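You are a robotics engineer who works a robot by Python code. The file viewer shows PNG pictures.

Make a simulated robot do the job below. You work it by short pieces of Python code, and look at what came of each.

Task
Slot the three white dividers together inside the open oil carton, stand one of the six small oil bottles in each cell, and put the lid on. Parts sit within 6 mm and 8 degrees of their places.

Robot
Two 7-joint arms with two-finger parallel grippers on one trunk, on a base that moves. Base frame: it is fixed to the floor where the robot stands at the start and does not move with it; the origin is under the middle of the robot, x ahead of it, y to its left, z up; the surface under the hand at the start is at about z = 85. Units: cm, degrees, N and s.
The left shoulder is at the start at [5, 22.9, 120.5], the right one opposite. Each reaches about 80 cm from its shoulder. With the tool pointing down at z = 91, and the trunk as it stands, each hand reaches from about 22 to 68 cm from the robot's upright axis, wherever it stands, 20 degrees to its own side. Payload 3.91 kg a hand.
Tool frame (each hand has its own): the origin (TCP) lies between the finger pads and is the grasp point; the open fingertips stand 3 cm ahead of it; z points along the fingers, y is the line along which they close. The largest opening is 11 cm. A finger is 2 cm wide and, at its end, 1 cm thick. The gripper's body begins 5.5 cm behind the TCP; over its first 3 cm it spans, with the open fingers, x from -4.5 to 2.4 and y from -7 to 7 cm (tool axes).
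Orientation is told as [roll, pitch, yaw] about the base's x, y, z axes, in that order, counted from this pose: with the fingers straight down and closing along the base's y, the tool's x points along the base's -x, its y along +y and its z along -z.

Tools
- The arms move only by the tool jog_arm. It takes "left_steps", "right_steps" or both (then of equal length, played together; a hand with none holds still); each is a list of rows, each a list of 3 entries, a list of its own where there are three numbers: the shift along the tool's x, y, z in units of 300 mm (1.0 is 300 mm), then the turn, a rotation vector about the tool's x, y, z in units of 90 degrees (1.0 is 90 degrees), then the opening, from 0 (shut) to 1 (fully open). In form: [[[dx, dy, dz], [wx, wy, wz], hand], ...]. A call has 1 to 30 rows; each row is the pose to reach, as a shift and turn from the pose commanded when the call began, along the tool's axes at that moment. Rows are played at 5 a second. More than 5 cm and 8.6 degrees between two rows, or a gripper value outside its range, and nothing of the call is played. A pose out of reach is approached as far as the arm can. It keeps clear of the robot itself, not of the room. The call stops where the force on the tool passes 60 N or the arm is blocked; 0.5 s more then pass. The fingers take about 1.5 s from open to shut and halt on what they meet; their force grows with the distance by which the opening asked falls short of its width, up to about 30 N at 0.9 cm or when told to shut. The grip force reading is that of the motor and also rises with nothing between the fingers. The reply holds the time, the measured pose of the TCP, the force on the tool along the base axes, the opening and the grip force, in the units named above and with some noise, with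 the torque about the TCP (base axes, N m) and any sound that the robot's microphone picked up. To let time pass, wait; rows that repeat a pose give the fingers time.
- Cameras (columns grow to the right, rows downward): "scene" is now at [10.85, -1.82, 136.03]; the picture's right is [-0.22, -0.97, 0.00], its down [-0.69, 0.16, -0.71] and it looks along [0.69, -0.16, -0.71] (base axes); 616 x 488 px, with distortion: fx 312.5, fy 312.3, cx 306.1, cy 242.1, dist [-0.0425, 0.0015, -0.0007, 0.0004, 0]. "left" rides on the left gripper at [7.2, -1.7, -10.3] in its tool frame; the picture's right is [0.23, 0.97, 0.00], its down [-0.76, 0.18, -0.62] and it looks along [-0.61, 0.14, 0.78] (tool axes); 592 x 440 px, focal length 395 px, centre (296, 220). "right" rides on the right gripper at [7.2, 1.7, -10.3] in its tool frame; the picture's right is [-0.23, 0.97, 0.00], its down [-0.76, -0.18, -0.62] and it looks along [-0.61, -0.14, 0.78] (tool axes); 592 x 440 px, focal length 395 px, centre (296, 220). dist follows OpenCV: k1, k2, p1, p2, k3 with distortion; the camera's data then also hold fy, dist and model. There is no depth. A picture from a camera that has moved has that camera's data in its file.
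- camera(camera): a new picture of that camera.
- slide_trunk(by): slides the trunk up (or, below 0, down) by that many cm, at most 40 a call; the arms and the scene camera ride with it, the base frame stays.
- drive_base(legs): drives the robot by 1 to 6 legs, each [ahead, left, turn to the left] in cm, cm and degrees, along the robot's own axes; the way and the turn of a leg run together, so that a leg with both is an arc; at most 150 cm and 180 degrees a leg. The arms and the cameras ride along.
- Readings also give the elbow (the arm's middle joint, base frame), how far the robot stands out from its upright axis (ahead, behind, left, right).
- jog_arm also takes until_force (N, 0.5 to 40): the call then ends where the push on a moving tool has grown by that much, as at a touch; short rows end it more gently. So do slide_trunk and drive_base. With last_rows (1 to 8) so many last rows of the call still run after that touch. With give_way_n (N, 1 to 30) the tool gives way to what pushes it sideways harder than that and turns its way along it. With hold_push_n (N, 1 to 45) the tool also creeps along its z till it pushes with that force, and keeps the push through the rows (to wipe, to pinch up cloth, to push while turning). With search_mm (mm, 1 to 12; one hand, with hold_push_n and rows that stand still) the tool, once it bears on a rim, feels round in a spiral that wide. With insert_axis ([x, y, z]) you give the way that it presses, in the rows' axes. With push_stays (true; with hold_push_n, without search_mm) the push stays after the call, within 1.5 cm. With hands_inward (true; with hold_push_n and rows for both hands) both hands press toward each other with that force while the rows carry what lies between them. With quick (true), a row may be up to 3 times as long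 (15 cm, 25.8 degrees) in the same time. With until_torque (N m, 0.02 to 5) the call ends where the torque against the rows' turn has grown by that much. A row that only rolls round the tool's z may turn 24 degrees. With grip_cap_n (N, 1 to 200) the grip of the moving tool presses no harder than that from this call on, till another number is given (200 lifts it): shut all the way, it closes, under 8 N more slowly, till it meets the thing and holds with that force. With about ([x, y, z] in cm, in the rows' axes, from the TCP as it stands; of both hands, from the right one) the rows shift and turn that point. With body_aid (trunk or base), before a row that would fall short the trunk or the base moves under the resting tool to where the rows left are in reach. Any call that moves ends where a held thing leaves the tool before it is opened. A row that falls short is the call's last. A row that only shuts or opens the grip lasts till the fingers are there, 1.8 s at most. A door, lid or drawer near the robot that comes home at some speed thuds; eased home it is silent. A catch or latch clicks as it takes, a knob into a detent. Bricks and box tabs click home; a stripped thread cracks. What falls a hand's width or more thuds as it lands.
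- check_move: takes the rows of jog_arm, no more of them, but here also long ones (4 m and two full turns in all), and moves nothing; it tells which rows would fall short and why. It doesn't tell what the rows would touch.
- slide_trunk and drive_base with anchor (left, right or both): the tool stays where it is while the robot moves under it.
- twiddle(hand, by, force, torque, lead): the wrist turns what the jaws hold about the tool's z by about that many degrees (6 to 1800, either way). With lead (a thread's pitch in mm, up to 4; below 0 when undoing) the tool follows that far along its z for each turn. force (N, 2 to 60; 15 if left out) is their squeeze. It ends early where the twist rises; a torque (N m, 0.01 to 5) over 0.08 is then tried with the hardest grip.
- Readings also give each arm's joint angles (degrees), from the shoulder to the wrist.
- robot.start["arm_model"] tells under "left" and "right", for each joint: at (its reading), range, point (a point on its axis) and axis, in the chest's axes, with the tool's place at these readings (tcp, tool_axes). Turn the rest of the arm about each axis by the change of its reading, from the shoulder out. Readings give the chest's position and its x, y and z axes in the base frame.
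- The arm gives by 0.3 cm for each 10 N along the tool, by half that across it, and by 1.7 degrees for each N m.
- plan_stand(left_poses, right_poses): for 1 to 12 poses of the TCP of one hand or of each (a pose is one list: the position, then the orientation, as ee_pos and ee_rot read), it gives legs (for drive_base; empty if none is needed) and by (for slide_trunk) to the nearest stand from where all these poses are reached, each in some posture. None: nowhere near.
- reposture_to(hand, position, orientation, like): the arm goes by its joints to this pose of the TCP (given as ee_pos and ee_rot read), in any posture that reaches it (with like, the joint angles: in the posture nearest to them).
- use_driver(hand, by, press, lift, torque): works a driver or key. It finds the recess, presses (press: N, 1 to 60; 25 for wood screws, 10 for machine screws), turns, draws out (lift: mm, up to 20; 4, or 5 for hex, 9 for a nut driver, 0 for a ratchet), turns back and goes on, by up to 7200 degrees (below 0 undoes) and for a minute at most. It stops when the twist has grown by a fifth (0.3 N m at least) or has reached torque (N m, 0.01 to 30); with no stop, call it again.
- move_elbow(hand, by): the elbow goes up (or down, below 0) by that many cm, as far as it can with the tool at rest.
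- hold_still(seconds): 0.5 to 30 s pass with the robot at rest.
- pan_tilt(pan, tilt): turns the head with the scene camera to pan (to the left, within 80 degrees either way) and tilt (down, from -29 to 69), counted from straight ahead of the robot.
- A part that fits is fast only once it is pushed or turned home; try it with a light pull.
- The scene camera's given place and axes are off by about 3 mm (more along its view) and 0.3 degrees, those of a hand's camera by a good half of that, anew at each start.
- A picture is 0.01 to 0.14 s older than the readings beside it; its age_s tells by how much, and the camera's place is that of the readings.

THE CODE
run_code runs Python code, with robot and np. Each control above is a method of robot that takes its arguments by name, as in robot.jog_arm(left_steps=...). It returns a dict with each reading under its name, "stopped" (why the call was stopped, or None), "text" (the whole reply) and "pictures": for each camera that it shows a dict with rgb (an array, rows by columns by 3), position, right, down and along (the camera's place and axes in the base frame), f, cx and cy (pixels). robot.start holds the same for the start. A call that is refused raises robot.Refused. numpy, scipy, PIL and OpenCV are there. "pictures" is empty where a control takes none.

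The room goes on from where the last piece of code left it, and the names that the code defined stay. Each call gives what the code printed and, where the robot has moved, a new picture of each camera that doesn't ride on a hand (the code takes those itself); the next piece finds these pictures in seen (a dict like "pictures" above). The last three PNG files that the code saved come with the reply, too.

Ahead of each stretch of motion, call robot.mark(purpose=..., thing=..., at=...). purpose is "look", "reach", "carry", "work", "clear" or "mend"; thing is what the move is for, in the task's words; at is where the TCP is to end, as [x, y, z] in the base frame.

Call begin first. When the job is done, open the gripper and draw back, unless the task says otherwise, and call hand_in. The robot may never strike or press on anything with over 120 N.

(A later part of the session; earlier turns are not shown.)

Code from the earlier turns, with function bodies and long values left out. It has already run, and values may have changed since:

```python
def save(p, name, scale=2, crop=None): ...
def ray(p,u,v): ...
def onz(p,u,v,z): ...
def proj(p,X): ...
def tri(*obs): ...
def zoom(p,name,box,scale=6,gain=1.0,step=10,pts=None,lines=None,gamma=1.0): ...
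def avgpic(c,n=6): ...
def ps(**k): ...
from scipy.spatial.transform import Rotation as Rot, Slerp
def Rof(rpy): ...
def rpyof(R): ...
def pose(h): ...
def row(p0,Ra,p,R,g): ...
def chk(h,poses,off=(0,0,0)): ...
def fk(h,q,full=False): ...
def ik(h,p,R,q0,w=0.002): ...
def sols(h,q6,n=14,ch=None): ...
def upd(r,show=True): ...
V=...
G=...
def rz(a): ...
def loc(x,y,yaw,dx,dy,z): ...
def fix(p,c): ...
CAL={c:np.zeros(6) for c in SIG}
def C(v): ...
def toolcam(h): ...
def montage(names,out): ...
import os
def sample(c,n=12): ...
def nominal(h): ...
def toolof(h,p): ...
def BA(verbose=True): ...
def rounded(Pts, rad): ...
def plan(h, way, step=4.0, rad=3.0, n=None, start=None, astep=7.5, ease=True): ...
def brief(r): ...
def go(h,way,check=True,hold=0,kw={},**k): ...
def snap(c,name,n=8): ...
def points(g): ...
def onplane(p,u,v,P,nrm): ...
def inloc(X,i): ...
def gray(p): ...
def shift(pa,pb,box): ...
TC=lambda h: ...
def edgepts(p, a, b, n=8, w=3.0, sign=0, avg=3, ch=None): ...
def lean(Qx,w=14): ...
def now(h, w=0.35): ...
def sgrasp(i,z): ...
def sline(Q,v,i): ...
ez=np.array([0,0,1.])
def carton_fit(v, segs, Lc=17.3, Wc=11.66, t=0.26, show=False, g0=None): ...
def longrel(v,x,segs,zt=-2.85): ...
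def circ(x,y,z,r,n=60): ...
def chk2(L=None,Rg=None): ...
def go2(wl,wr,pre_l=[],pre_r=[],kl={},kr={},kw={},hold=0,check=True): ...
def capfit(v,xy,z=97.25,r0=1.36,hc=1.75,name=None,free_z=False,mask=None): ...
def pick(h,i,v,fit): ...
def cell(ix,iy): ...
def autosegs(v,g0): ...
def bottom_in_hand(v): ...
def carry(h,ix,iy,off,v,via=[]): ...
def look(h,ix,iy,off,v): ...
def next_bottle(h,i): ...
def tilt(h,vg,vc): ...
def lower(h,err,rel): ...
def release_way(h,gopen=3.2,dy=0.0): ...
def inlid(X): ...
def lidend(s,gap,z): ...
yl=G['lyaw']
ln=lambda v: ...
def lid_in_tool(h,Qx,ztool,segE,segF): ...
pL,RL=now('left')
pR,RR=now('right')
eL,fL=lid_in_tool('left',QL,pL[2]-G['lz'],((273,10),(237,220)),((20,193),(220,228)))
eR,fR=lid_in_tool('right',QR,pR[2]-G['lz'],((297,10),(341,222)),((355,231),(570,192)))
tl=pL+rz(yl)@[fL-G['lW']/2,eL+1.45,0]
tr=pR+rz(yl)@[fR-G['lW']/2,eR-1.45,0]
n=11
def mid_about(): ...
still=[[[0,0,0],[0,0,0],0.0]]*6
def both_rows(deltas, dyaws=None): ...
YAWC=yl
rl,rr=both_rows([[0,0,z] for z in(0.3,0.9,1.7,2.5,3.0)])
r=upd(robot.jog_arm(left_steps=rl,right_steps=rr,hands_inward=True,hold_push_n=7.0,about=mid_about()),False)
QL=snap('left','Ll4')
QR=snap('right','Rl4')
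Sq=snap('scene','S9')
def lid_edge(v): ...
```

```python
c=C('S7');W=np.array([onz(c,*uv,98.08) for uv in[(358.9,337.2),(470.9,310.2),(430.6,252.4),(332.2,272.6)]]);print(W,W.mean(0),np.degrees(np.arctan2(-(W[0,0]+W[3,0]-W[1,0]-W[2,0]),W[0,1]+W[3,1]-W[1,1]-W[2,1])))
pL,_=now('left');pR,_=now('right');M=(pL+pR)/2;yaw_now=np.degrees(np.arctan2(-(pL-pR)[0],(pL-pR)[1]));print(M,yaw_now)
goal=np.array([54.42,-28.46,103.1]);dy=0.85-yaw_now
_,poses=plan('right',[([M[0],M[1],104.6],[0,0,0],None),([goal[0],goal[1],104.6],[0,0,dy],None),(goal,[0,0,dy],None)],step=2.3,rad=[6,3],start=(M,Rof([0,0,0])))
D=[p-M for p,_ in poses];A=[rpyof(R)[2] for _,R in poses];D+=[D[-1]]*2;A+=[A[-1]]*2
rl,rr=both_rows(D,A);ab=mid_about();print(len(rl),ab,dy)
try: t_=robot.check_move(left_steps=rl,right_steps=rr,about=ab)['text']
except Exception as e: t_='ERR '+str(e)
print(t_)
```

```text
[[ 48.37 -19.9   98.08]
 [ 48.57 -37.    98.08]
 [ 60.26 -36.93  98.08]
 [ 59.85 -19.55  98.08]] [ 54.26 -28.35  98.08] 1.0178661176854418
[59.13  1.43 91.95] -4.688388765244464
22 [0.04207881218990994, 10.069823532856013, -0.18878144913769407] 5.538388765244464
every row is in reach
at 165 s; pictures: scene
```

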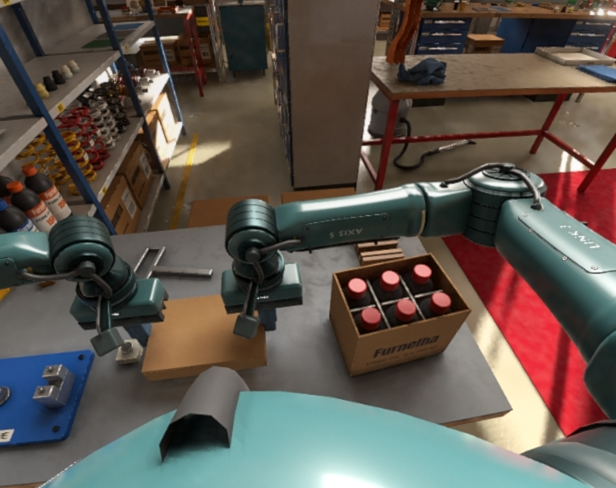

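```python
AB=[0.02,10.05,0.0]
r=upd(robot.jog_arm(left_steps=rl,right_steps=rr,hands_inward=True,hold_push_n=7.0,about=AB),False);brief(r);YAWC=yl+dy
pL,_=now('left');pR,_=now('right');M=(pL+pR)/2;print(M,np.degrees(np.arctan2(-(pL-pR)[0],(pL-pR)[1])))
QL=snap('left','Ll5');QR=snap('right','Rl5');Sq=snap('scene','S10',12)
for v in('Ll5','Rl5'): print(v,lid_edge(v))
zoom(Sq,'s.png',(315,235,495,385),7,gamma=0.75)
zoom(QL,'l.png',(0,0,592,300),2,step=40,gamma=0.8);zoom(QR,'r.png',(0,0,592,300),2,step=40,gamma=0.8)
```

```text
{'stopped': None, 'clock': 169.8} ["left joints allow a turn about the tool's z of: [80.0, -260.0]", "right joints allow a turn about the tool's z of: [300.0, -40.0]", 'heard: thud']
   left [54.31, -20.7, 103.17] [0.2, 0.0, 0.5] F [-0.4, -0.4, 0.0] M [0.0, 0.0, 0.01] open 0.0 grip 24.0 q [97.0, -9.4, -93.7, 86.2, -82.8, 85.7, -84.1]
   right [54.62, -36.22, 103.16] [-0.2, 0.0, 0.6] F [0.0, 0.4, 0.7] M [-0.01, 0.0, 0.04] open 0.01 grip 23.6 q [78.9, 74.7, -74.6, 128.0, -89.6, 95.4, -127.8]
[ 54.45 -28.42 103.17] 0.9045915587252386
Ll5 [-1.05 -1.05 -0.85 -0.71 -1.05]
Rl5 [0.86 1.08 1.01 0.85 1.07]
at 170 s; pictures: scene, s.png, l.png, r.png
```

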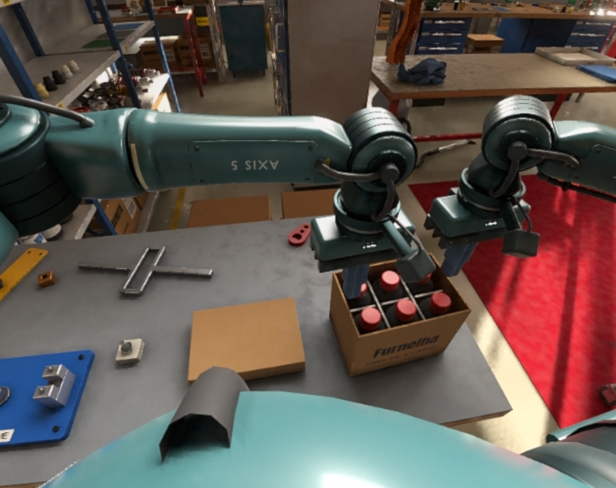

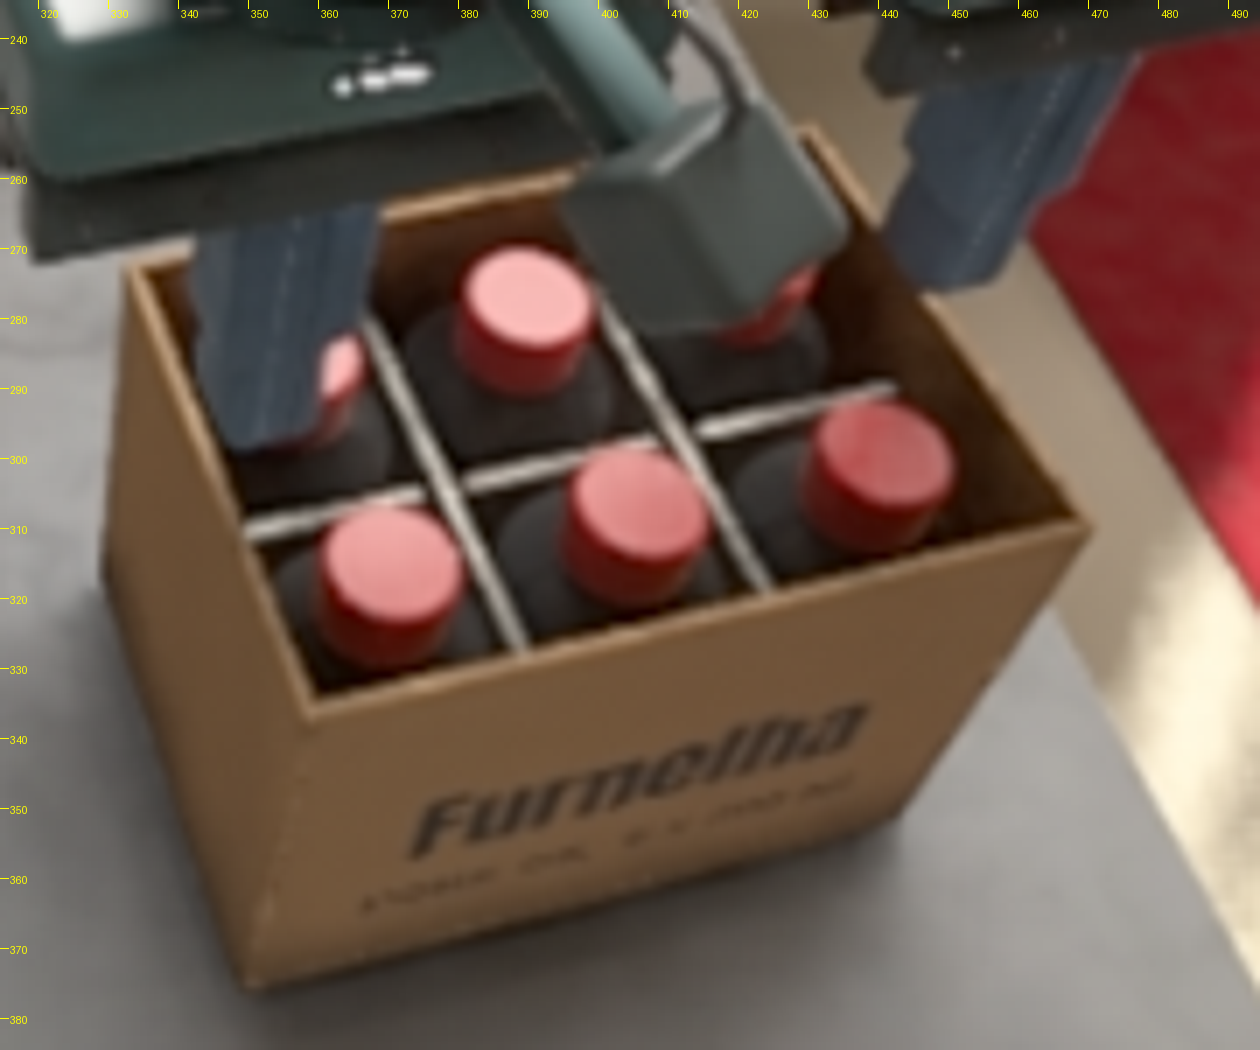

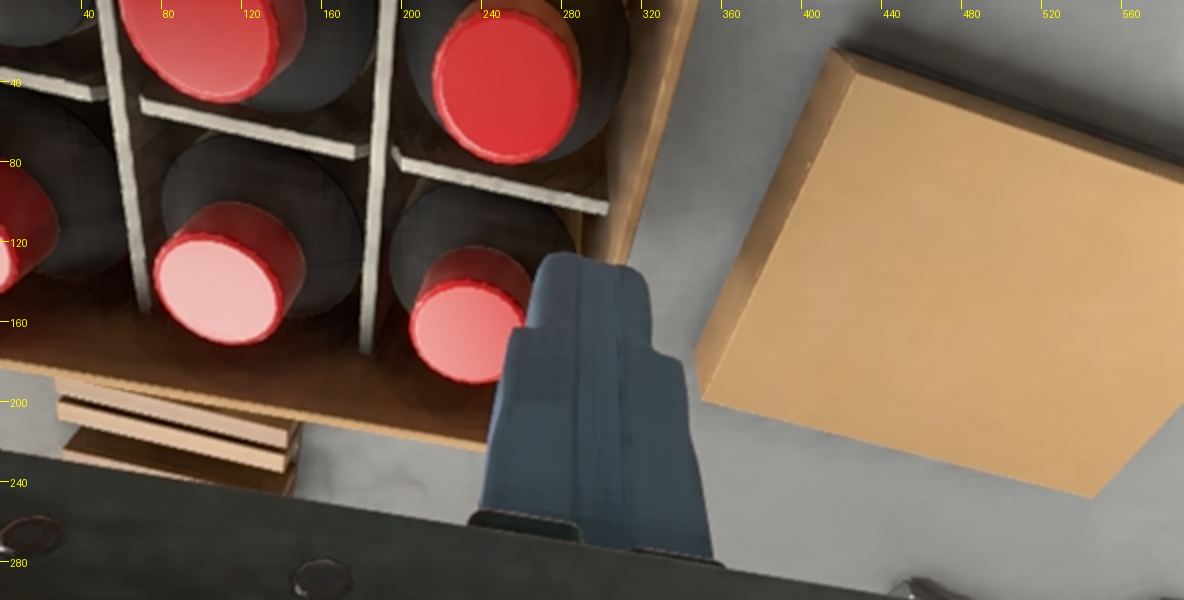

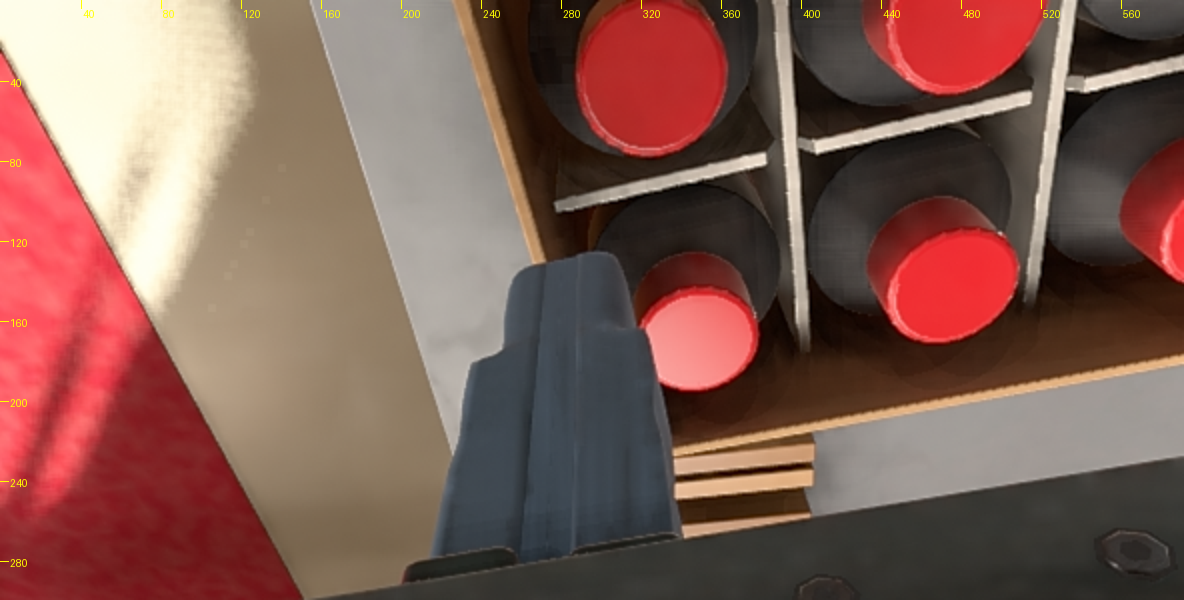

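```python
zoom(Sq,'s.png',(175,285,345,400),7,gamma=0.8)
zoom(QL,'l.png',(335,10,592,265),4,step=20,gamma=0.8)
c=C('Ll5')
for n,uv,z in[('NR',(426.5,35.5),G['lz']),('FR',(350.5,199.5),G['lz']),('FL',(546,248.5),G['lz']),('bNR',(417.5,23),84.87)]: print(n,onz(c,*uv,z))
c=C('S10')
for n,uv in[('NL',(187.5,377.5)),('NR',(304.5,361)),('FR',(295.5,297.5)),('FL',(192.5,311.5))]: print(n,onz(c,*uv,G['lz']))
sg=[('Fo',.05,.3),('Fi',.05,.3),('Ro',.1,.5),('Ri',.1,.5)]
x,rel=carton_fit('Rl5',[('Fo',.25,.6),('Fi',.25,.6),('Ro',.2,.52),('Ri',.2,.52)],g0=[54.45,-28.45,0.9,98.08])
x,rel=carton_fit('Ll5',[('Fo',.4,.8),('Fi',.4,.8),('Lo',.2,.52)],g0=[54.35,-28.45,0.9,98.08])
```

```text
NR [ 51.24 -13.    88.03]
FR [ 63.88 -13.56  88.03]
FL [64.85  4.84 88.03]
bNR [ 51.18 -12.79  84.87]
NL [52.56  5.16 88.03]
NR [ 51.18 -13.04  88.03]
FR [ 63.44 -14.11  88.03]
FL [64.59  4.62 88.03]
Rl5 carton [ 54.36 -28.46   0.77  98.07] rms 0.44 TCP rel. to rim centre [ 0.02 -7.75  5.09] rot [-0.09 -0.04 -0.23]
Ll5 carton [ 54.36 -28.32   0.7   98.12] rms 0.58 TCP rel. to rim centre [0.09 7.82 5.08] rot [ 0.16 -0.08 -0.1 ]
at 170 s; pictures: s.png, l.png
```

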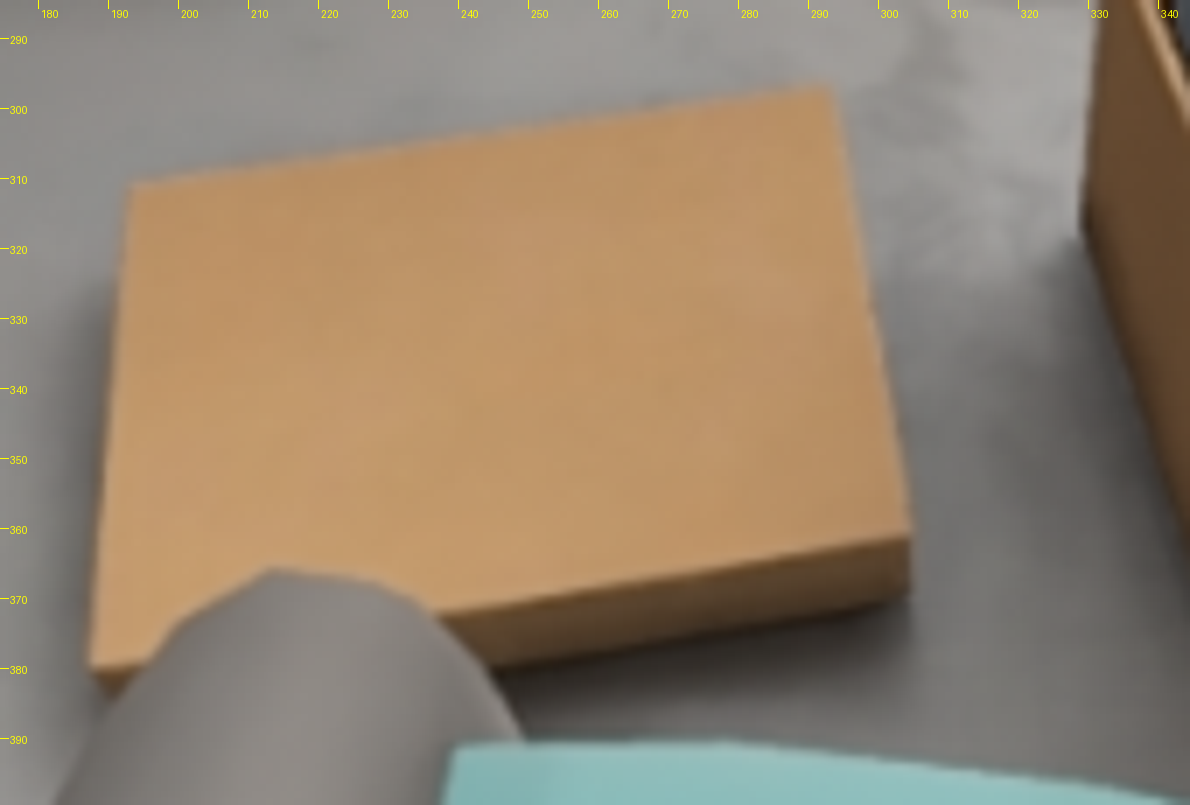

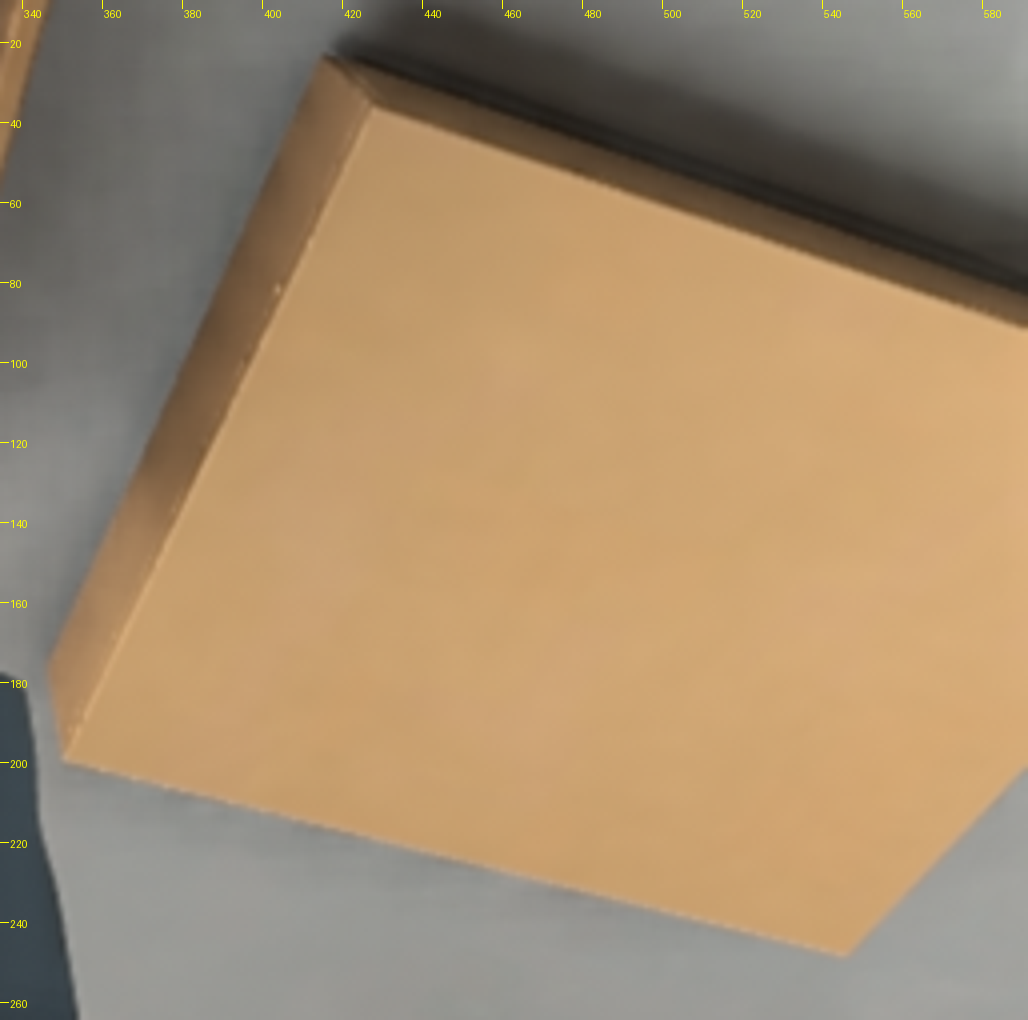

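```python
c=C('S9');p=np.array([58.25,-8.63,91.86]);R=Rof([-.7,.1,-4.9])
for n,uv,zt_ in[('base near-left',(226.7,313.2),-5.5),('base near-right',(302,303.8),-5.5),('housing near-left low',(224.5,305.5),-6.8),('housing near-right low',(301.5,296.5),-6.8)]:
    print(n,R.T@(onplane(c,*uv,p+R@[2.4,0,0],R[:,0])-p))
c=C('S6');p=np.array([56.64,-31.32,95.15]);R=Rof([0.2,0,-.1])
for n,uv in[('base near-left',(383.8,281)),('base near-right',(452.5,268.5)),('housing right top',(461.5,247))]:
    print(n,R.T@(onplane(c,*uv,p+R@[2.4,0,0],R[:,0])-p))
```

```text
base near-left [ 2.4   5.52 -5.9 ]
base near-right [ 2.4  -5.36 -5.89]
housing near-left low [ 2.4   5.44 -7.86]
housing near-right low [ 2.4  -5.34 -7.73]
base near-left [ 2.4   6.01 -6.01]
base near-right [ 2.4  -5.01 -5.8 ]
housing right top [  2.4   -4.66 -10.47]
at 170 s; pictures: none, as the robot has not moved
```

```python
G.update(lx=58.0,ly=-4.15,lyaw=-2.9);yl=G['lyaw'];PUSH=1.8
def lidpt(y,z): return loc(G['lx'],G['ly'],yl,0,y,z)
def Rl(roll): return rz(yl)@Rof([roll,0,0])
robot.mark(purpose='mend',thing='lid',at=[float(a) for a in lidpt(-10.35,88.7)])
wl=[(lidpt(9.15+PUSH+1.35,103.2),Rl(-1.3),0.0),(lidpt(9.15+PUSH+1.35,93.5),Rl(-1.3),0.0)]
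wr=[(lidpt(-10.4,103.4),Rl(-10),0.0),(lidpt(-10.4,94.5),Rl(-10),0.0)]
kl=dict(step=3.2,rad=5);kr=dict(step=3.2,rad=3)
pl=plan('left',wl,**kl)[1];pr=plan('right',wr,n=len(pl),**kr)[1]
for a,b in zip(pl,pr): print(a[0],b[0],round(np.linalg.norm(a[0]-b[0]),1),rpyof(b[1]))
r=go2(wl,wr,kl=kl,kr=kr)
QL=snap('left','Ll6');QR=snap('right','Rl6');pt=points(G)
zoom(QL,'l.png',(0,0,592,330),2,step=40,gamma=0.8,lines=ln('Ll6'));zoom(QR,'r.png',(0,0,592,330),2,step=40,gamma=0.8,lines=ln('Rl6'))
```

```text
[ 54.6  -18.81 103.18] [ 54.77 -34.75 103.18] 15.9 [-0.81 -0.    0.33]
[ 55.05 -15.78 103.19] [ 55.09 -32.32 103.21] 16.5 [-1.92  0.03 -0.06]
[ 55.5  -12.75 103.19] [ 55.42 -29.88 103.23] 17.1 [-3.02  0.05 -0.45]
[ 55.95  -9.73 103.19] [ 55.75 -27.44 103.26] 17.7 [-4.13  0.06 -0.84]
[ 56.41  -6.7  103.19] [ 56.07 -25.01 103.29] 18.3 [-5.24  0.06 -1.23]
[ 56.86  -3.67 103.19] [ 56.4  -22.57 103.31] 18.9 [-6.35  0.06 -1.62]
[ 57.31  -0.64 103.19] [ 56.72 -20.13 103.34] 19.5 [-7.46  0.05 -2.01]
[ 57.76   2.39 103.2 ] [ 57.05 -17.7  103.37] 20.1 [-8.56  0.03 -2.4 ]
[ 58.21   5.38 102.87] [ 57.36 -15.39 102.75] 20.8 [-10.    0.   -2.9]
[ 58.54   7.61 100.93] [ 57.47 -14.54 100.52] 22.2 [-10.    0.   -2.9]
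[58.62  8.13 97.94] [ 57.47 -14.54  98.07] 22.7 [-10.    0.   -2.9]
[58.62  8.13 94.88] [ 57.47 -14.54  95.61] 22.7 [-10.    0.   -2.9]
[58.62  8.13 93.5 ] [ 57.47 -14.54  94.5 ] 22.7 [-10.    0.   -2.9]
{'stopped': None, 'clock': 172.8} ["left joints allow a turn about the tool's z of: [60.0, -280.0]", "right joints allow a turn about the tool's z of: [270.0, -80.0]"]
   left [58.51, 8.14, 93.31] [-1.4, 0.0, -2.7] F [0.0, 0.9, -0.3] M [0.02, 0.04, 0.03] open 0.0 grip 23.1 q [85.6, 43.4, -102.5, 116.4, -99.5, 76.3, -108.3]
   right [57.55, -14.46, 94.64] [-10.0, 0.1, -2.7] F [0.8, -0.4, -0.1] M [-0.01, -0.04, -0.01] open 0.01 grip 23.2 q [83.2, 25.0, -97.6, 110.1, -99.6, 92.4, -91.2]
at 173 s; pictures: scene, l.png, r.png
```

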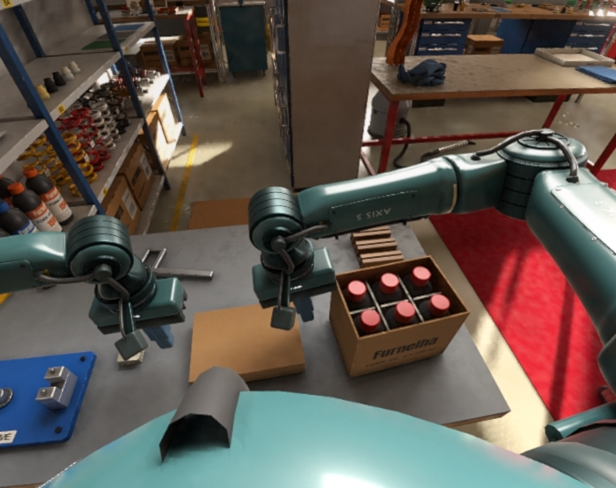

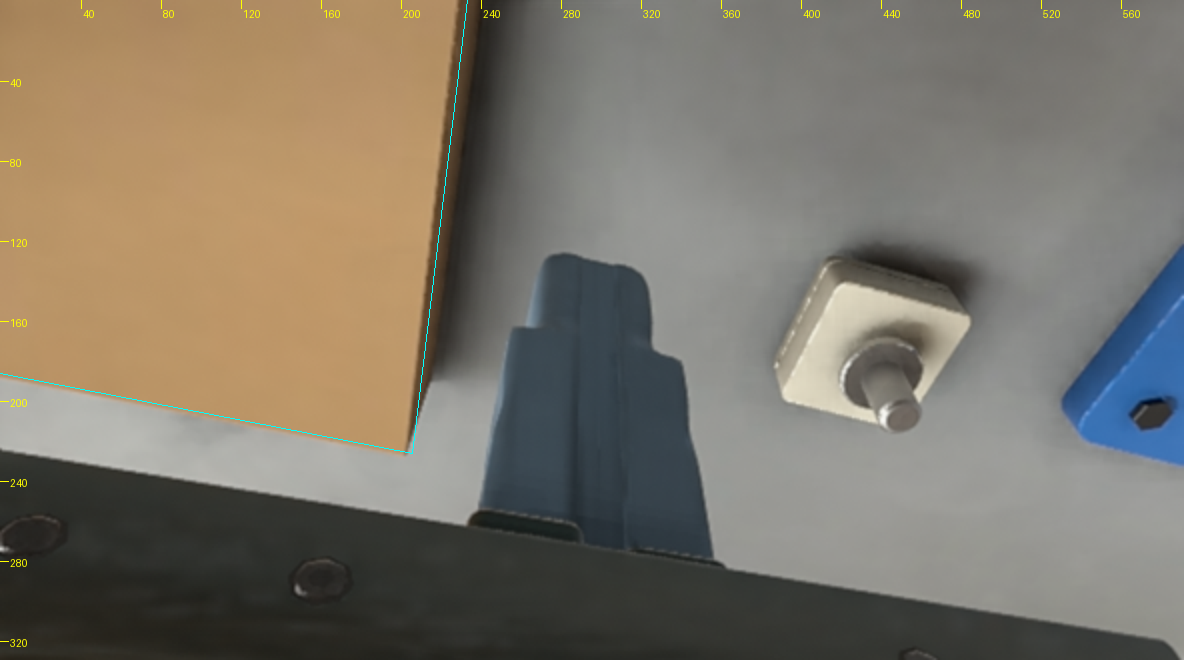

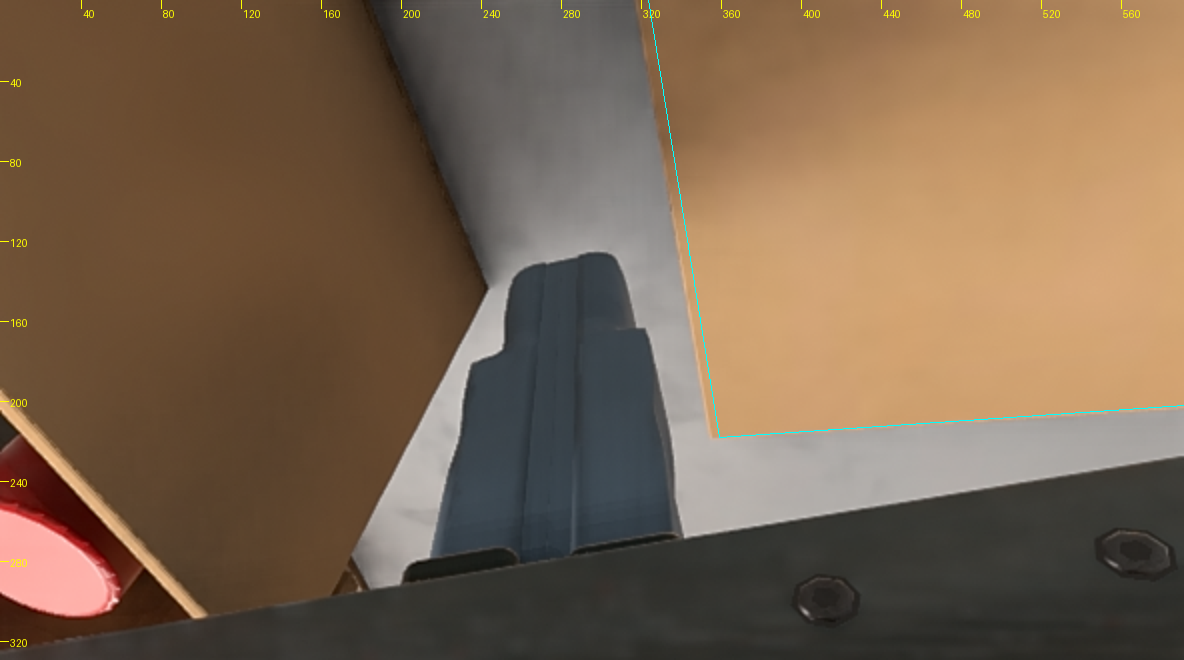

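```python
pL,RL=now('left');pR,RR=now('right')
def rel_edge(v,seg,z,pn,w=4):
    h,Qx=V[v];p,_=toolof(h,Qx);e=edgepts(Qx,*seg,6,w,0);c=C(v)
    return np.array([onz(c,*uv,z+(p-pn)[2])-p+pn for uv in e])
ER=rel_edge('Rl6',((318,10),(353,210)),G['lz'],pR);EL=rel_edge('Ll6',((228,10),(204,215)),G['lz'],pL)
print('right end',np.array([inlid(w) for w in ER])[:,:2].T,'\nleft end',np.array([inlid(w) for w in EL])[:,:2].T)
FR_=rel_edge('Rl6',((370,217),(580,203)),G['lz'],pR);FL_=rel_edge('Ll6',((20,191),(190,224)),G['lz'],pL)
print('far',np.array([inlid(w) for w in FR_])[:,0],np.array([inlid(w) for w in FL_])[:,0])
Wl_=rel_edge('Rl6',((8,203),(95,301)),98.08,pR);print('carton wall',Wl_[:,:2].T)
print('TCPs in lid frame',inlid(pL),inlid(pR))
print('body corners',[pR+RR@[a,-5.6,-5.8] for a in(2.4,-4.5)])
```

```text
right end [[-3.75 -2.29 -0.65  1.21  3.36  5.83]
 [-9.35 -9.35 -9.36 -9.36 -9.38 -9.31]] 
left end [[-3.94 -2.5  -0.88  0.98  3.11  5.59]
 [ 8.92  8.91  8.91  8.92  8.92  9.05]]
far [6.42 6.41 6.46 6.46 6.5  6.51] [6.42 6.42 6.42 6.42 6.42 6.43]
carton wall [[ 54.15  54.76  55.41  56.12  56.89  57.89]
 [-19.76 -19.75 -19.74 -19.73 -19.71 -19.97]]
TCPs in lid frame [-0.12 12.34 93.31] [  0.03 -10.35  94.6 ]
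body corners [array([ 54.91, -18.88, 101.29]), array([ 61.81, -19.2 , 101.28])]
at 173 s; pictures: none, as the robot has not moved
```

```python
c_=loc(G['lx'],G['ly'],yl,0.15,-0.22,0);G.update(lx=c_[0],ly=c_[1])
n=12
tl=lidpt(9.14+PUSH+1.3,88.65);tr=lidpt(-10.42,88.75)
rl=[row(pL,RL,np.r_[tl[:2],z],Rl(-1.3),0) for z in np.linspace(pL[2],tl[2],n+1)[1:]]
rr=[row(pR,RR,np.r_[tr[:2],z],Rl(-13),0) for z in np.linspace(pR[2],tr[2],n+1)[1:]]
r=upd(robot.jog_arm(left_steps=rl,right_steps=rr,until_force=3.5),False);brief(r)
QR=snap('right','Rl7');Sq=snap('scene','S11')
zoom(QR,'r.png',(120,0,450,300),3,step=40,gamma=0.8);zoom(Sq,'s.png',(230,240,400,390),6,gamma=0.75)
```

```text
{'stopped': "stopped in row 12 (right hand): the force on the tool changed by as much as was asked; the commanded pose now lies on the row's line, as far along as the tool got", 'clock': 176.2} ["left joints allow a turn about the tool's z of: [60.0, -290.0]", "right joints allow a turn about the tool's z of: [270.0, -80.0]", "stopped in row 12 (right hand): the force on the tool changed by as much as was asked; the commanded pose now lies on the row's line, as far along as the tool got"]
   left [58.68, 7.83, 88.56] [-1.4, 0.0, -2.7] F [-0.7, -1.9, -1.2] M [0.03, -0.02, 0.0] open 0.0 grip 23.7 q [80.5, 41.2, -104.9, 112.6, -104.8, 72.1, -108.2]
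   right [57.55, -14.62, 88.77] [-12.9, -0.2, -3.2] F [0.0, -0.4, -0.6] M [-0.02, -0.02, 0.01] open 0.01 grip 23.8 q [78.2, 22.3, -102.8, 105.2, -105.8, 89.4, -90.9]
at 176 s; pictures: scene, r.png, s.png
```

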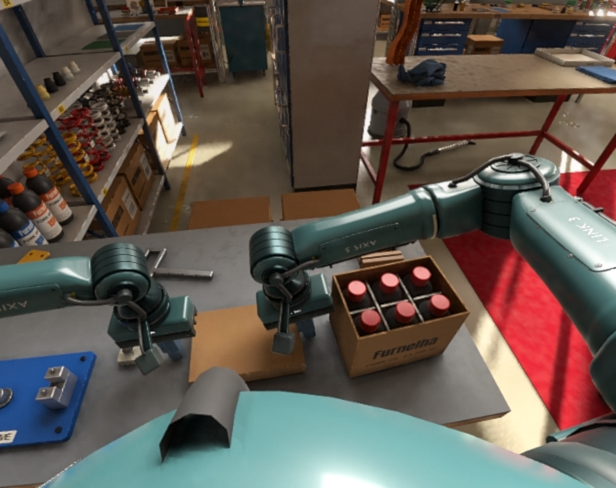

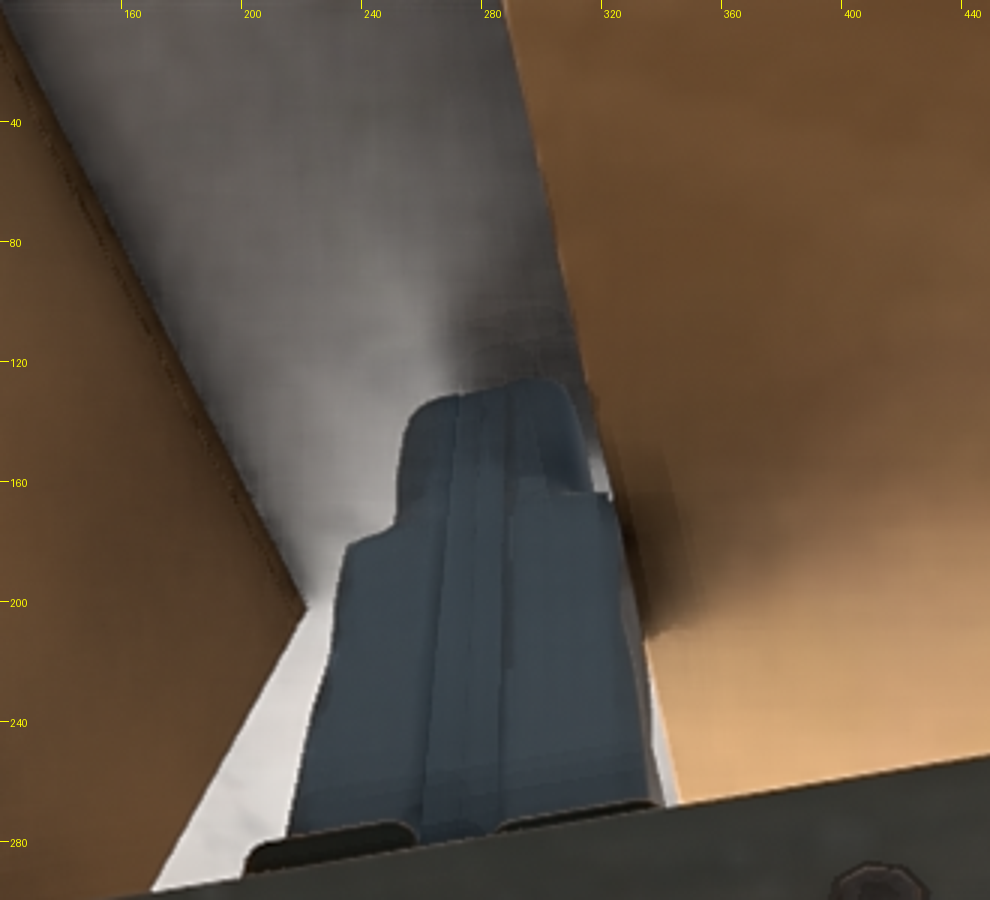

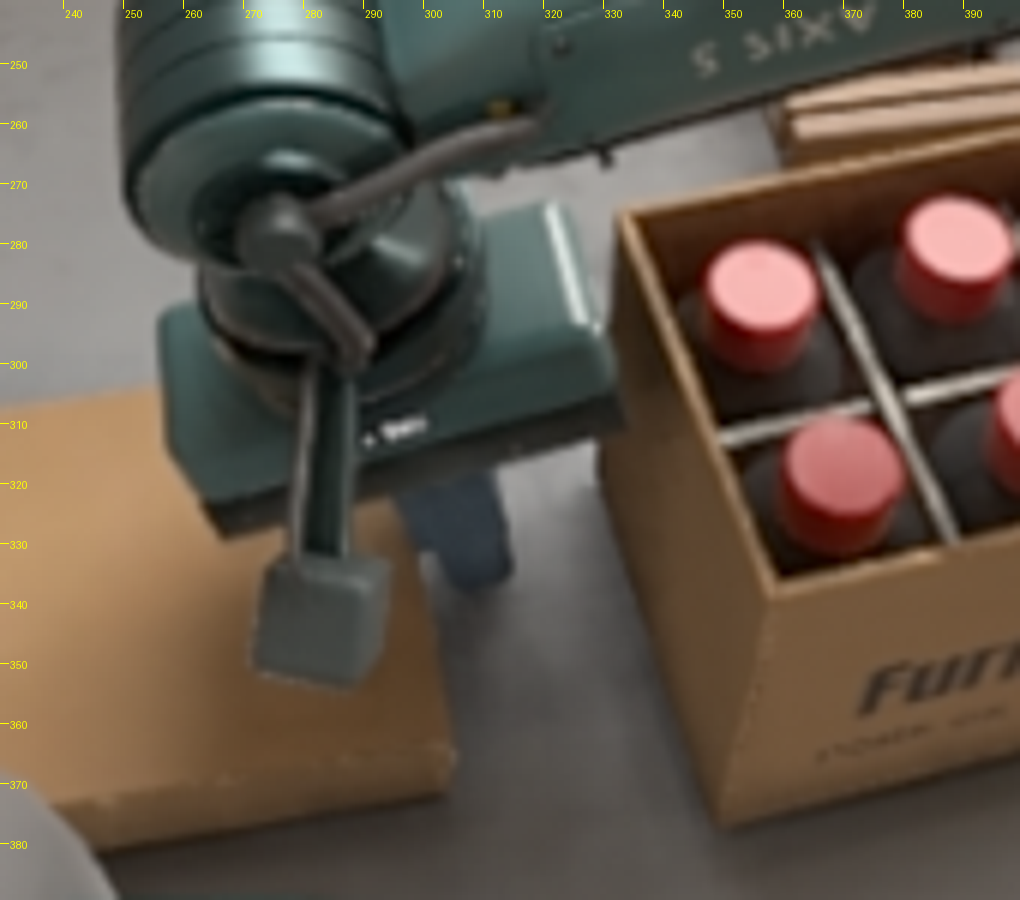

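```python
pR,RR=now('right');pL,RL=now('left')
tr=lidpt(-(9.14+0.95)+PUSH+0.15,88.8)
sl=Slerp([0,1],Rot.from_matrix([RR,Rl(1.3)]))
rr=[row(pR,RR,pR+(tr-pR)*s+[0,0,0.15*np.sin(np.pi*s)],sl(s**1.2).as_matrix(),0) for s in np.linspace(0,1,9)[1:]]
rl=[row(pL,RL,pL+[0,0,0.2*s],RL,0) for s in np.linspace(0,1,9)[1:]]
r=upd(robot.jog_arm(left_steps=rl,right_steps=rr,until_force=8.0),False);brief(r)
still=[[[0,0,0],[0,0,0],0.0]]*7
AB=[0.0,10.05,0.0]
r=upd(robot.jog_arm(left_steps=still,right_steps=still,hands_inward=True,hold_push_n=18.0,about=AB),False);brief(r)
pL,RL=now('left');pR,RR=now('right');print((pL+pR)/2,np.linalg.norm(pL-pR),np.degrees(np.arctan2(-(pL-pR)[0],(pL-pR)[1])))
QL=snap('left','Ll8');QR=snap('right','Rl8');Sq=snap('scene','S12')
for v in('Ll8','Rl8'): print(v,lid_edge(v))
zoom(QL,'a.png',(200,0,400,300),3,step=40,gamma=0.8);zoom(QR,'b.png',(180,0,380,300),3,step=40,gamma=0.8);montage(['a.png','b.png'],'m1.png');os.remove('a.png');os.remove('b.png')
zoom(Sq,'s.png',(120,270,345,400),5,gamma=0.8)
```

```text
{'stopped': None, 'clock': 178.4} ["left joints allow a turn about the tool's z of: [60.0, -290.0]", "right joints allow a turn about the tool's z of: [290.0, -80.0]"]
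   left [58.74, 7.61, 88.96] [-1.4, 0.0, -2.7] F [0.4, -0.2, 0.5] M [-0.03, 0.02, 0.01] open 0.0 grip 23.1 q [80.7, 41.2, -104.8, 112.6, -104.5, 72.4, -108.3]
   right [57.76, -12.55, 88.81] [1.4, 0.0, -2.8] F [-0.2, -0.5, -0.2] M [0.02, 0.02, -0.01] open 0.01 grip 22.9 q [75.3, 27.6, -98.8, 108.3, -107.4, 78.3, -94.0]
{'stopped': None, 'clock': 180.0} ["left joints allow a turn about the tool's z of: [60.0, -300.0]", "right joints allow a turn about the tool's z of: [290.0, -80.0]"]
   left [58.79, 7.6, 88.74] [-0.2, 0.1, -2.6] F [0.4, 18.8, 2.4] M [0.26, -0.11, -0.02] open 0.0 grip 22.8 q [80.8, 40.1, -104.8, 112.1, -104.6, 73.6, -107.4]
   right [57.79, -12.44, 88.91] [0.1, 0.0, -3.0] F [0.3, -18.5, 3.0] M [-0.19, 0.02, 0.0] open 0.01 grip 23.1 q [75.5, 26.5, -98.9, 107.5, -107.2, 79.5, -93.4]
[58.27 -2.37 88.87] 20.074917528707253 -2.917014039802146
Ll8 [-0.85 -0.87 -0.87 -0.87 -0.9 ]
Rl8 [0.84 0.84 0.84 0.84 0.92]
at 180 s; pictures: scene, m1.png, s.png
```

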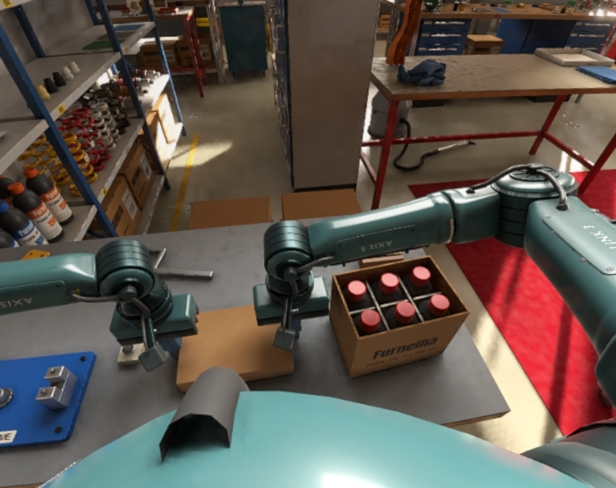

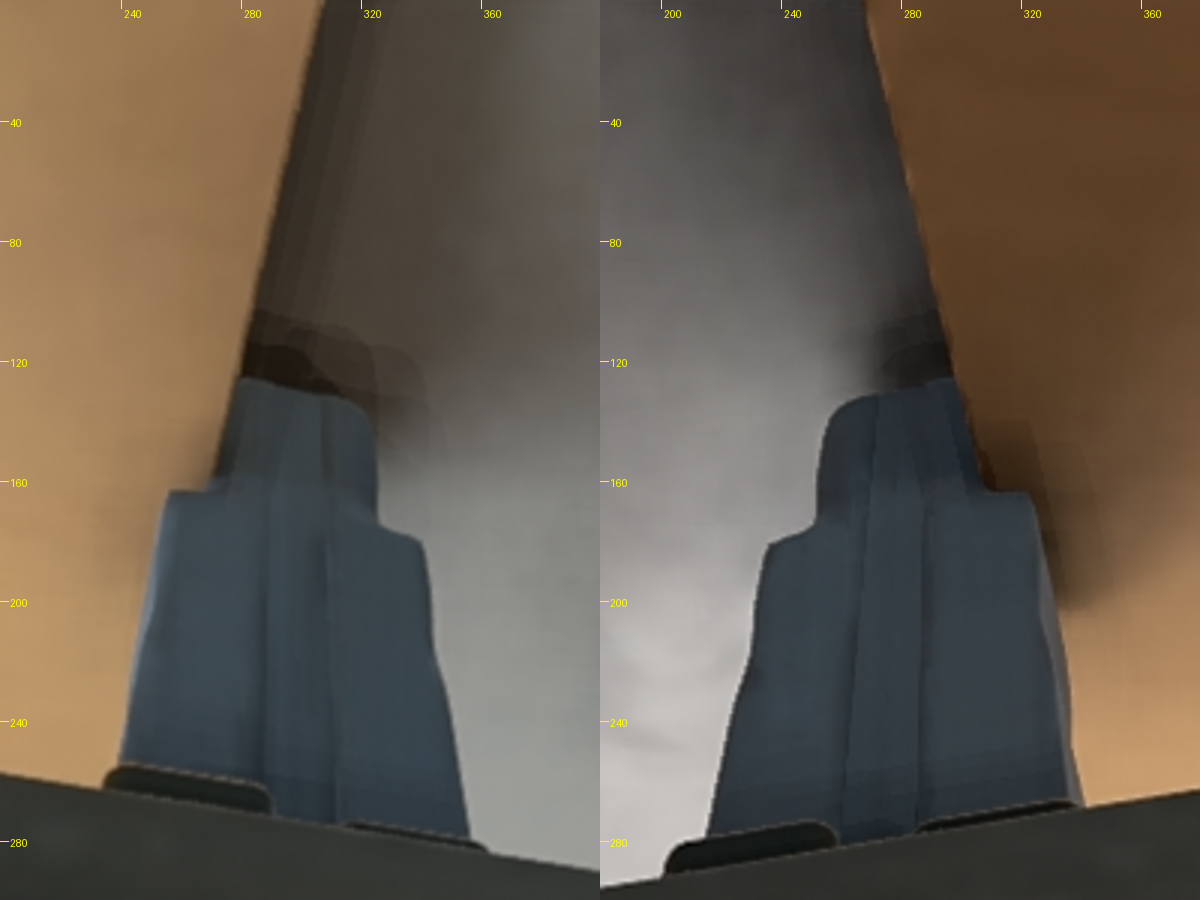

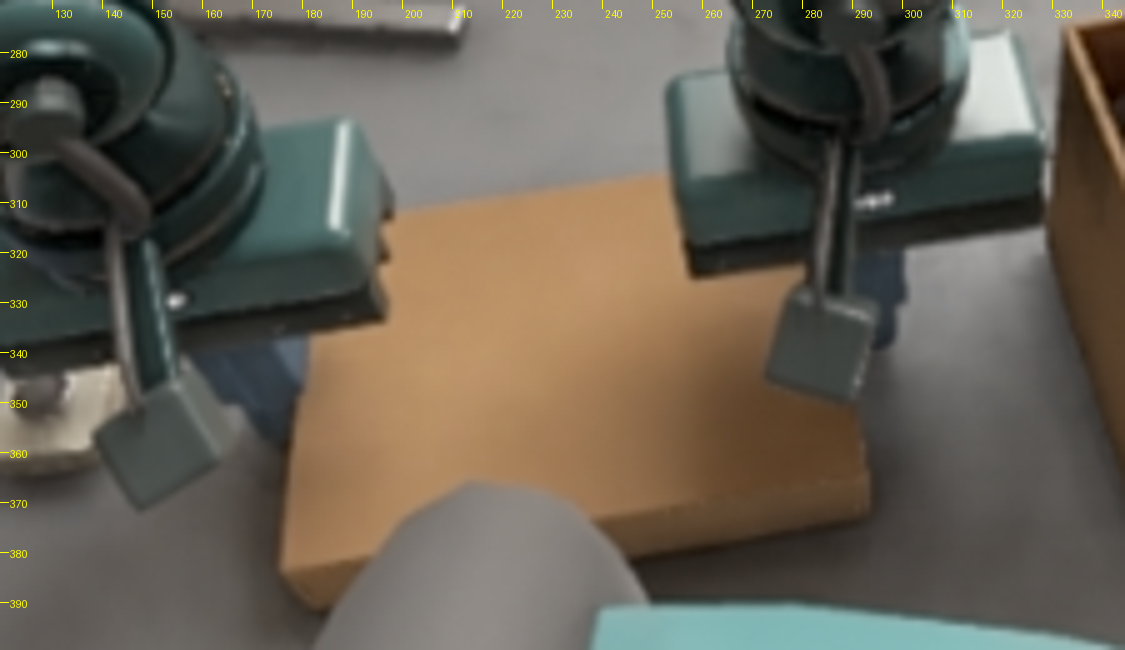

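```python
YAWC=yl
def both_rows(deltas,dyaws=None):
    dyaws=dyaws if dyaws is not None else [0]*len(deltas)
    f=lambda R:[[list(map(float,R.T@np.array(d)/30)),list(map(float,R.T@np.array([0,0,a])/90)),0.0] for d,a in zip(deltas,dyaws)]
    return f(rz(YAWC)@Rof([-1.3,0,0])),f(rz(YAWC)@Rof([1.3,0,0]))
def trap(n,a):
    v=np.minimum(1,np.minimum((np.arange(n)+.5)/a,(n-np.arange(n)-.5)/a));return np.cumsum(v)/v.sum()
M=(pL+pR)/2;goal=np.array([54.38,-28.42,103.0]);lat=(goal-M)*[1,1,0];dyaw=0.8-(-2.92)
robot.mark(purpose='carry',thing='lid',at=[54.38,-28.42,99.2])
n=20;sz=trap(n,4);sl_=np.r_[np.zeros(8),trap(12,5)]*0.19
D=[lat*b+[0,0,(104.1-M[2])*a] for a,b in zip(sz,sl_)];A=list(sl_*dyaw)
print(np.array(D)+pR)
rl,rr=both_rows(D,A)
r=upd(robot.jog_arm(left_steps=rl,right_steps=rr,hands_inward=True,hold_push_n=18.0,about=AB),False);brief(r);YAWC+=A[-1]
QL=snap('left','Ll9');QR=snap('right','Rl9');Sq=snap('scene','S13')
for v in('Ll9','Rl9'): print(v,lid_edge(v))
```

```text
[[ 57.76 -12.39  89.  ]
 [ 57.76 -12.39  89.35]
 [ 57.76 -12.39  89.95]
 [ 57.76 -12.39  90.78]
 [ 57.76 -12.39  91.73]
 [ 57.76 -12.39  92.69]
 [ 57.76 -12.39  93.64]
 [ 57.76 -12.39  94.59]
 [ 57.75 -12.46  95.54]
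 [ 57.72 -12.67  96.49]
 [ 57.66 -13.03  97.45]
 [ 57.59 -13.52  98.4 ]
 [ 57.5  -14.16  99.35]
 [ 57.39 -14.87 100.3 ]
 [ 57.28 -15.57 101.25]
 [ 57.19 -16.21 102.21]
 [ 57.12 -16.7  103.04]
 [ 57.06 -17.06 103.63]
 [ 57.03 -17.27 103.99]
 [ 57.02 -17.34 104.11]]
{'stopped': None, 'clock': 184.4} ["left joints allow a turn about the tool's z of: [70.0, -270.0]", "right joints allow a turn about the tool's z of: [270.0, -70.0]"]
   left [57.97, 2.73, 104.0] [-0.6, 0.3, -1.9] F [0.3, 18.6, -0.1] M [0.24, -0.03, -0.04] open 0.0 grip 22.9 q [94.9, 34.4, -92.1, 115.8, -85.7, 88.3, -100.5]
   right [57.13, -17.35, 103.85] [0.0, 0.1, -2.4] F [-0.3, -18.4, -0.9] M [-0.24, 0.03, 0.02] open 0.01 grip 22.6 q [89.6, 37.4, -86.3, 119.0, -88.4, 93.2, -96.2]
Ll9 [-0.88 -0.83 -0.85 -0.86 -0.89]
Rl9 [0.85 0.86 0.9  0.87 0.85]
at 184 s; pictures: scene
```

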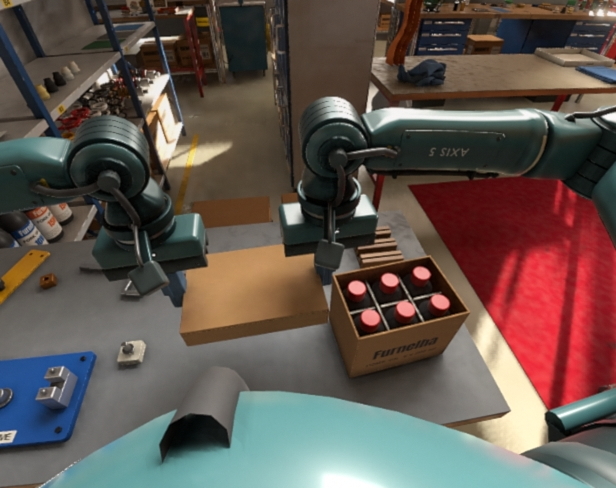

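```python
pL,RL=now('left');pR,RR=now('right');M=(pL+pR)/2;yw_=np.degrees(np.arctan2(-(pL-pR)[0],(pL-pR)[1]));print(M,yw_)
def lidmodel(x):
    # x: centre of the top face, roll, pitch, yaw
    R=Rot.from_euler('xyz',x[3:6],degrees=True).as_matrix();o={}
    for n,sx,sy in [('NL',-1,1),('NR',-1,-1),('FL',1,1),('FR',1,-1)]:
        o[n]=x[:3]+R@[sx*6.28,sy*9.14,0];o['b'+n]=x[:3]+R@[sx*6.28,sy*9.14,-3.16]
    return o
x0=np.r_[M+[0,0,-0.85],0,0,yw_];o=lidmodel(x0);c=C('S13')
EDGES=[('NL','NR'),('NL','FL'),('NR','FR'),('FL','FR'),('bNL','bNR'),('NL','bNL'),('NR','bNR')]
zoom(Sq,'s.png',(165,235,345,355),7,gamma=0.8,pts=proj(c,list(o.values())))
```

```text
[ 57.59  -7.3  103.96] -2.4265275716245394
at 184 s; pictures: s.png
```

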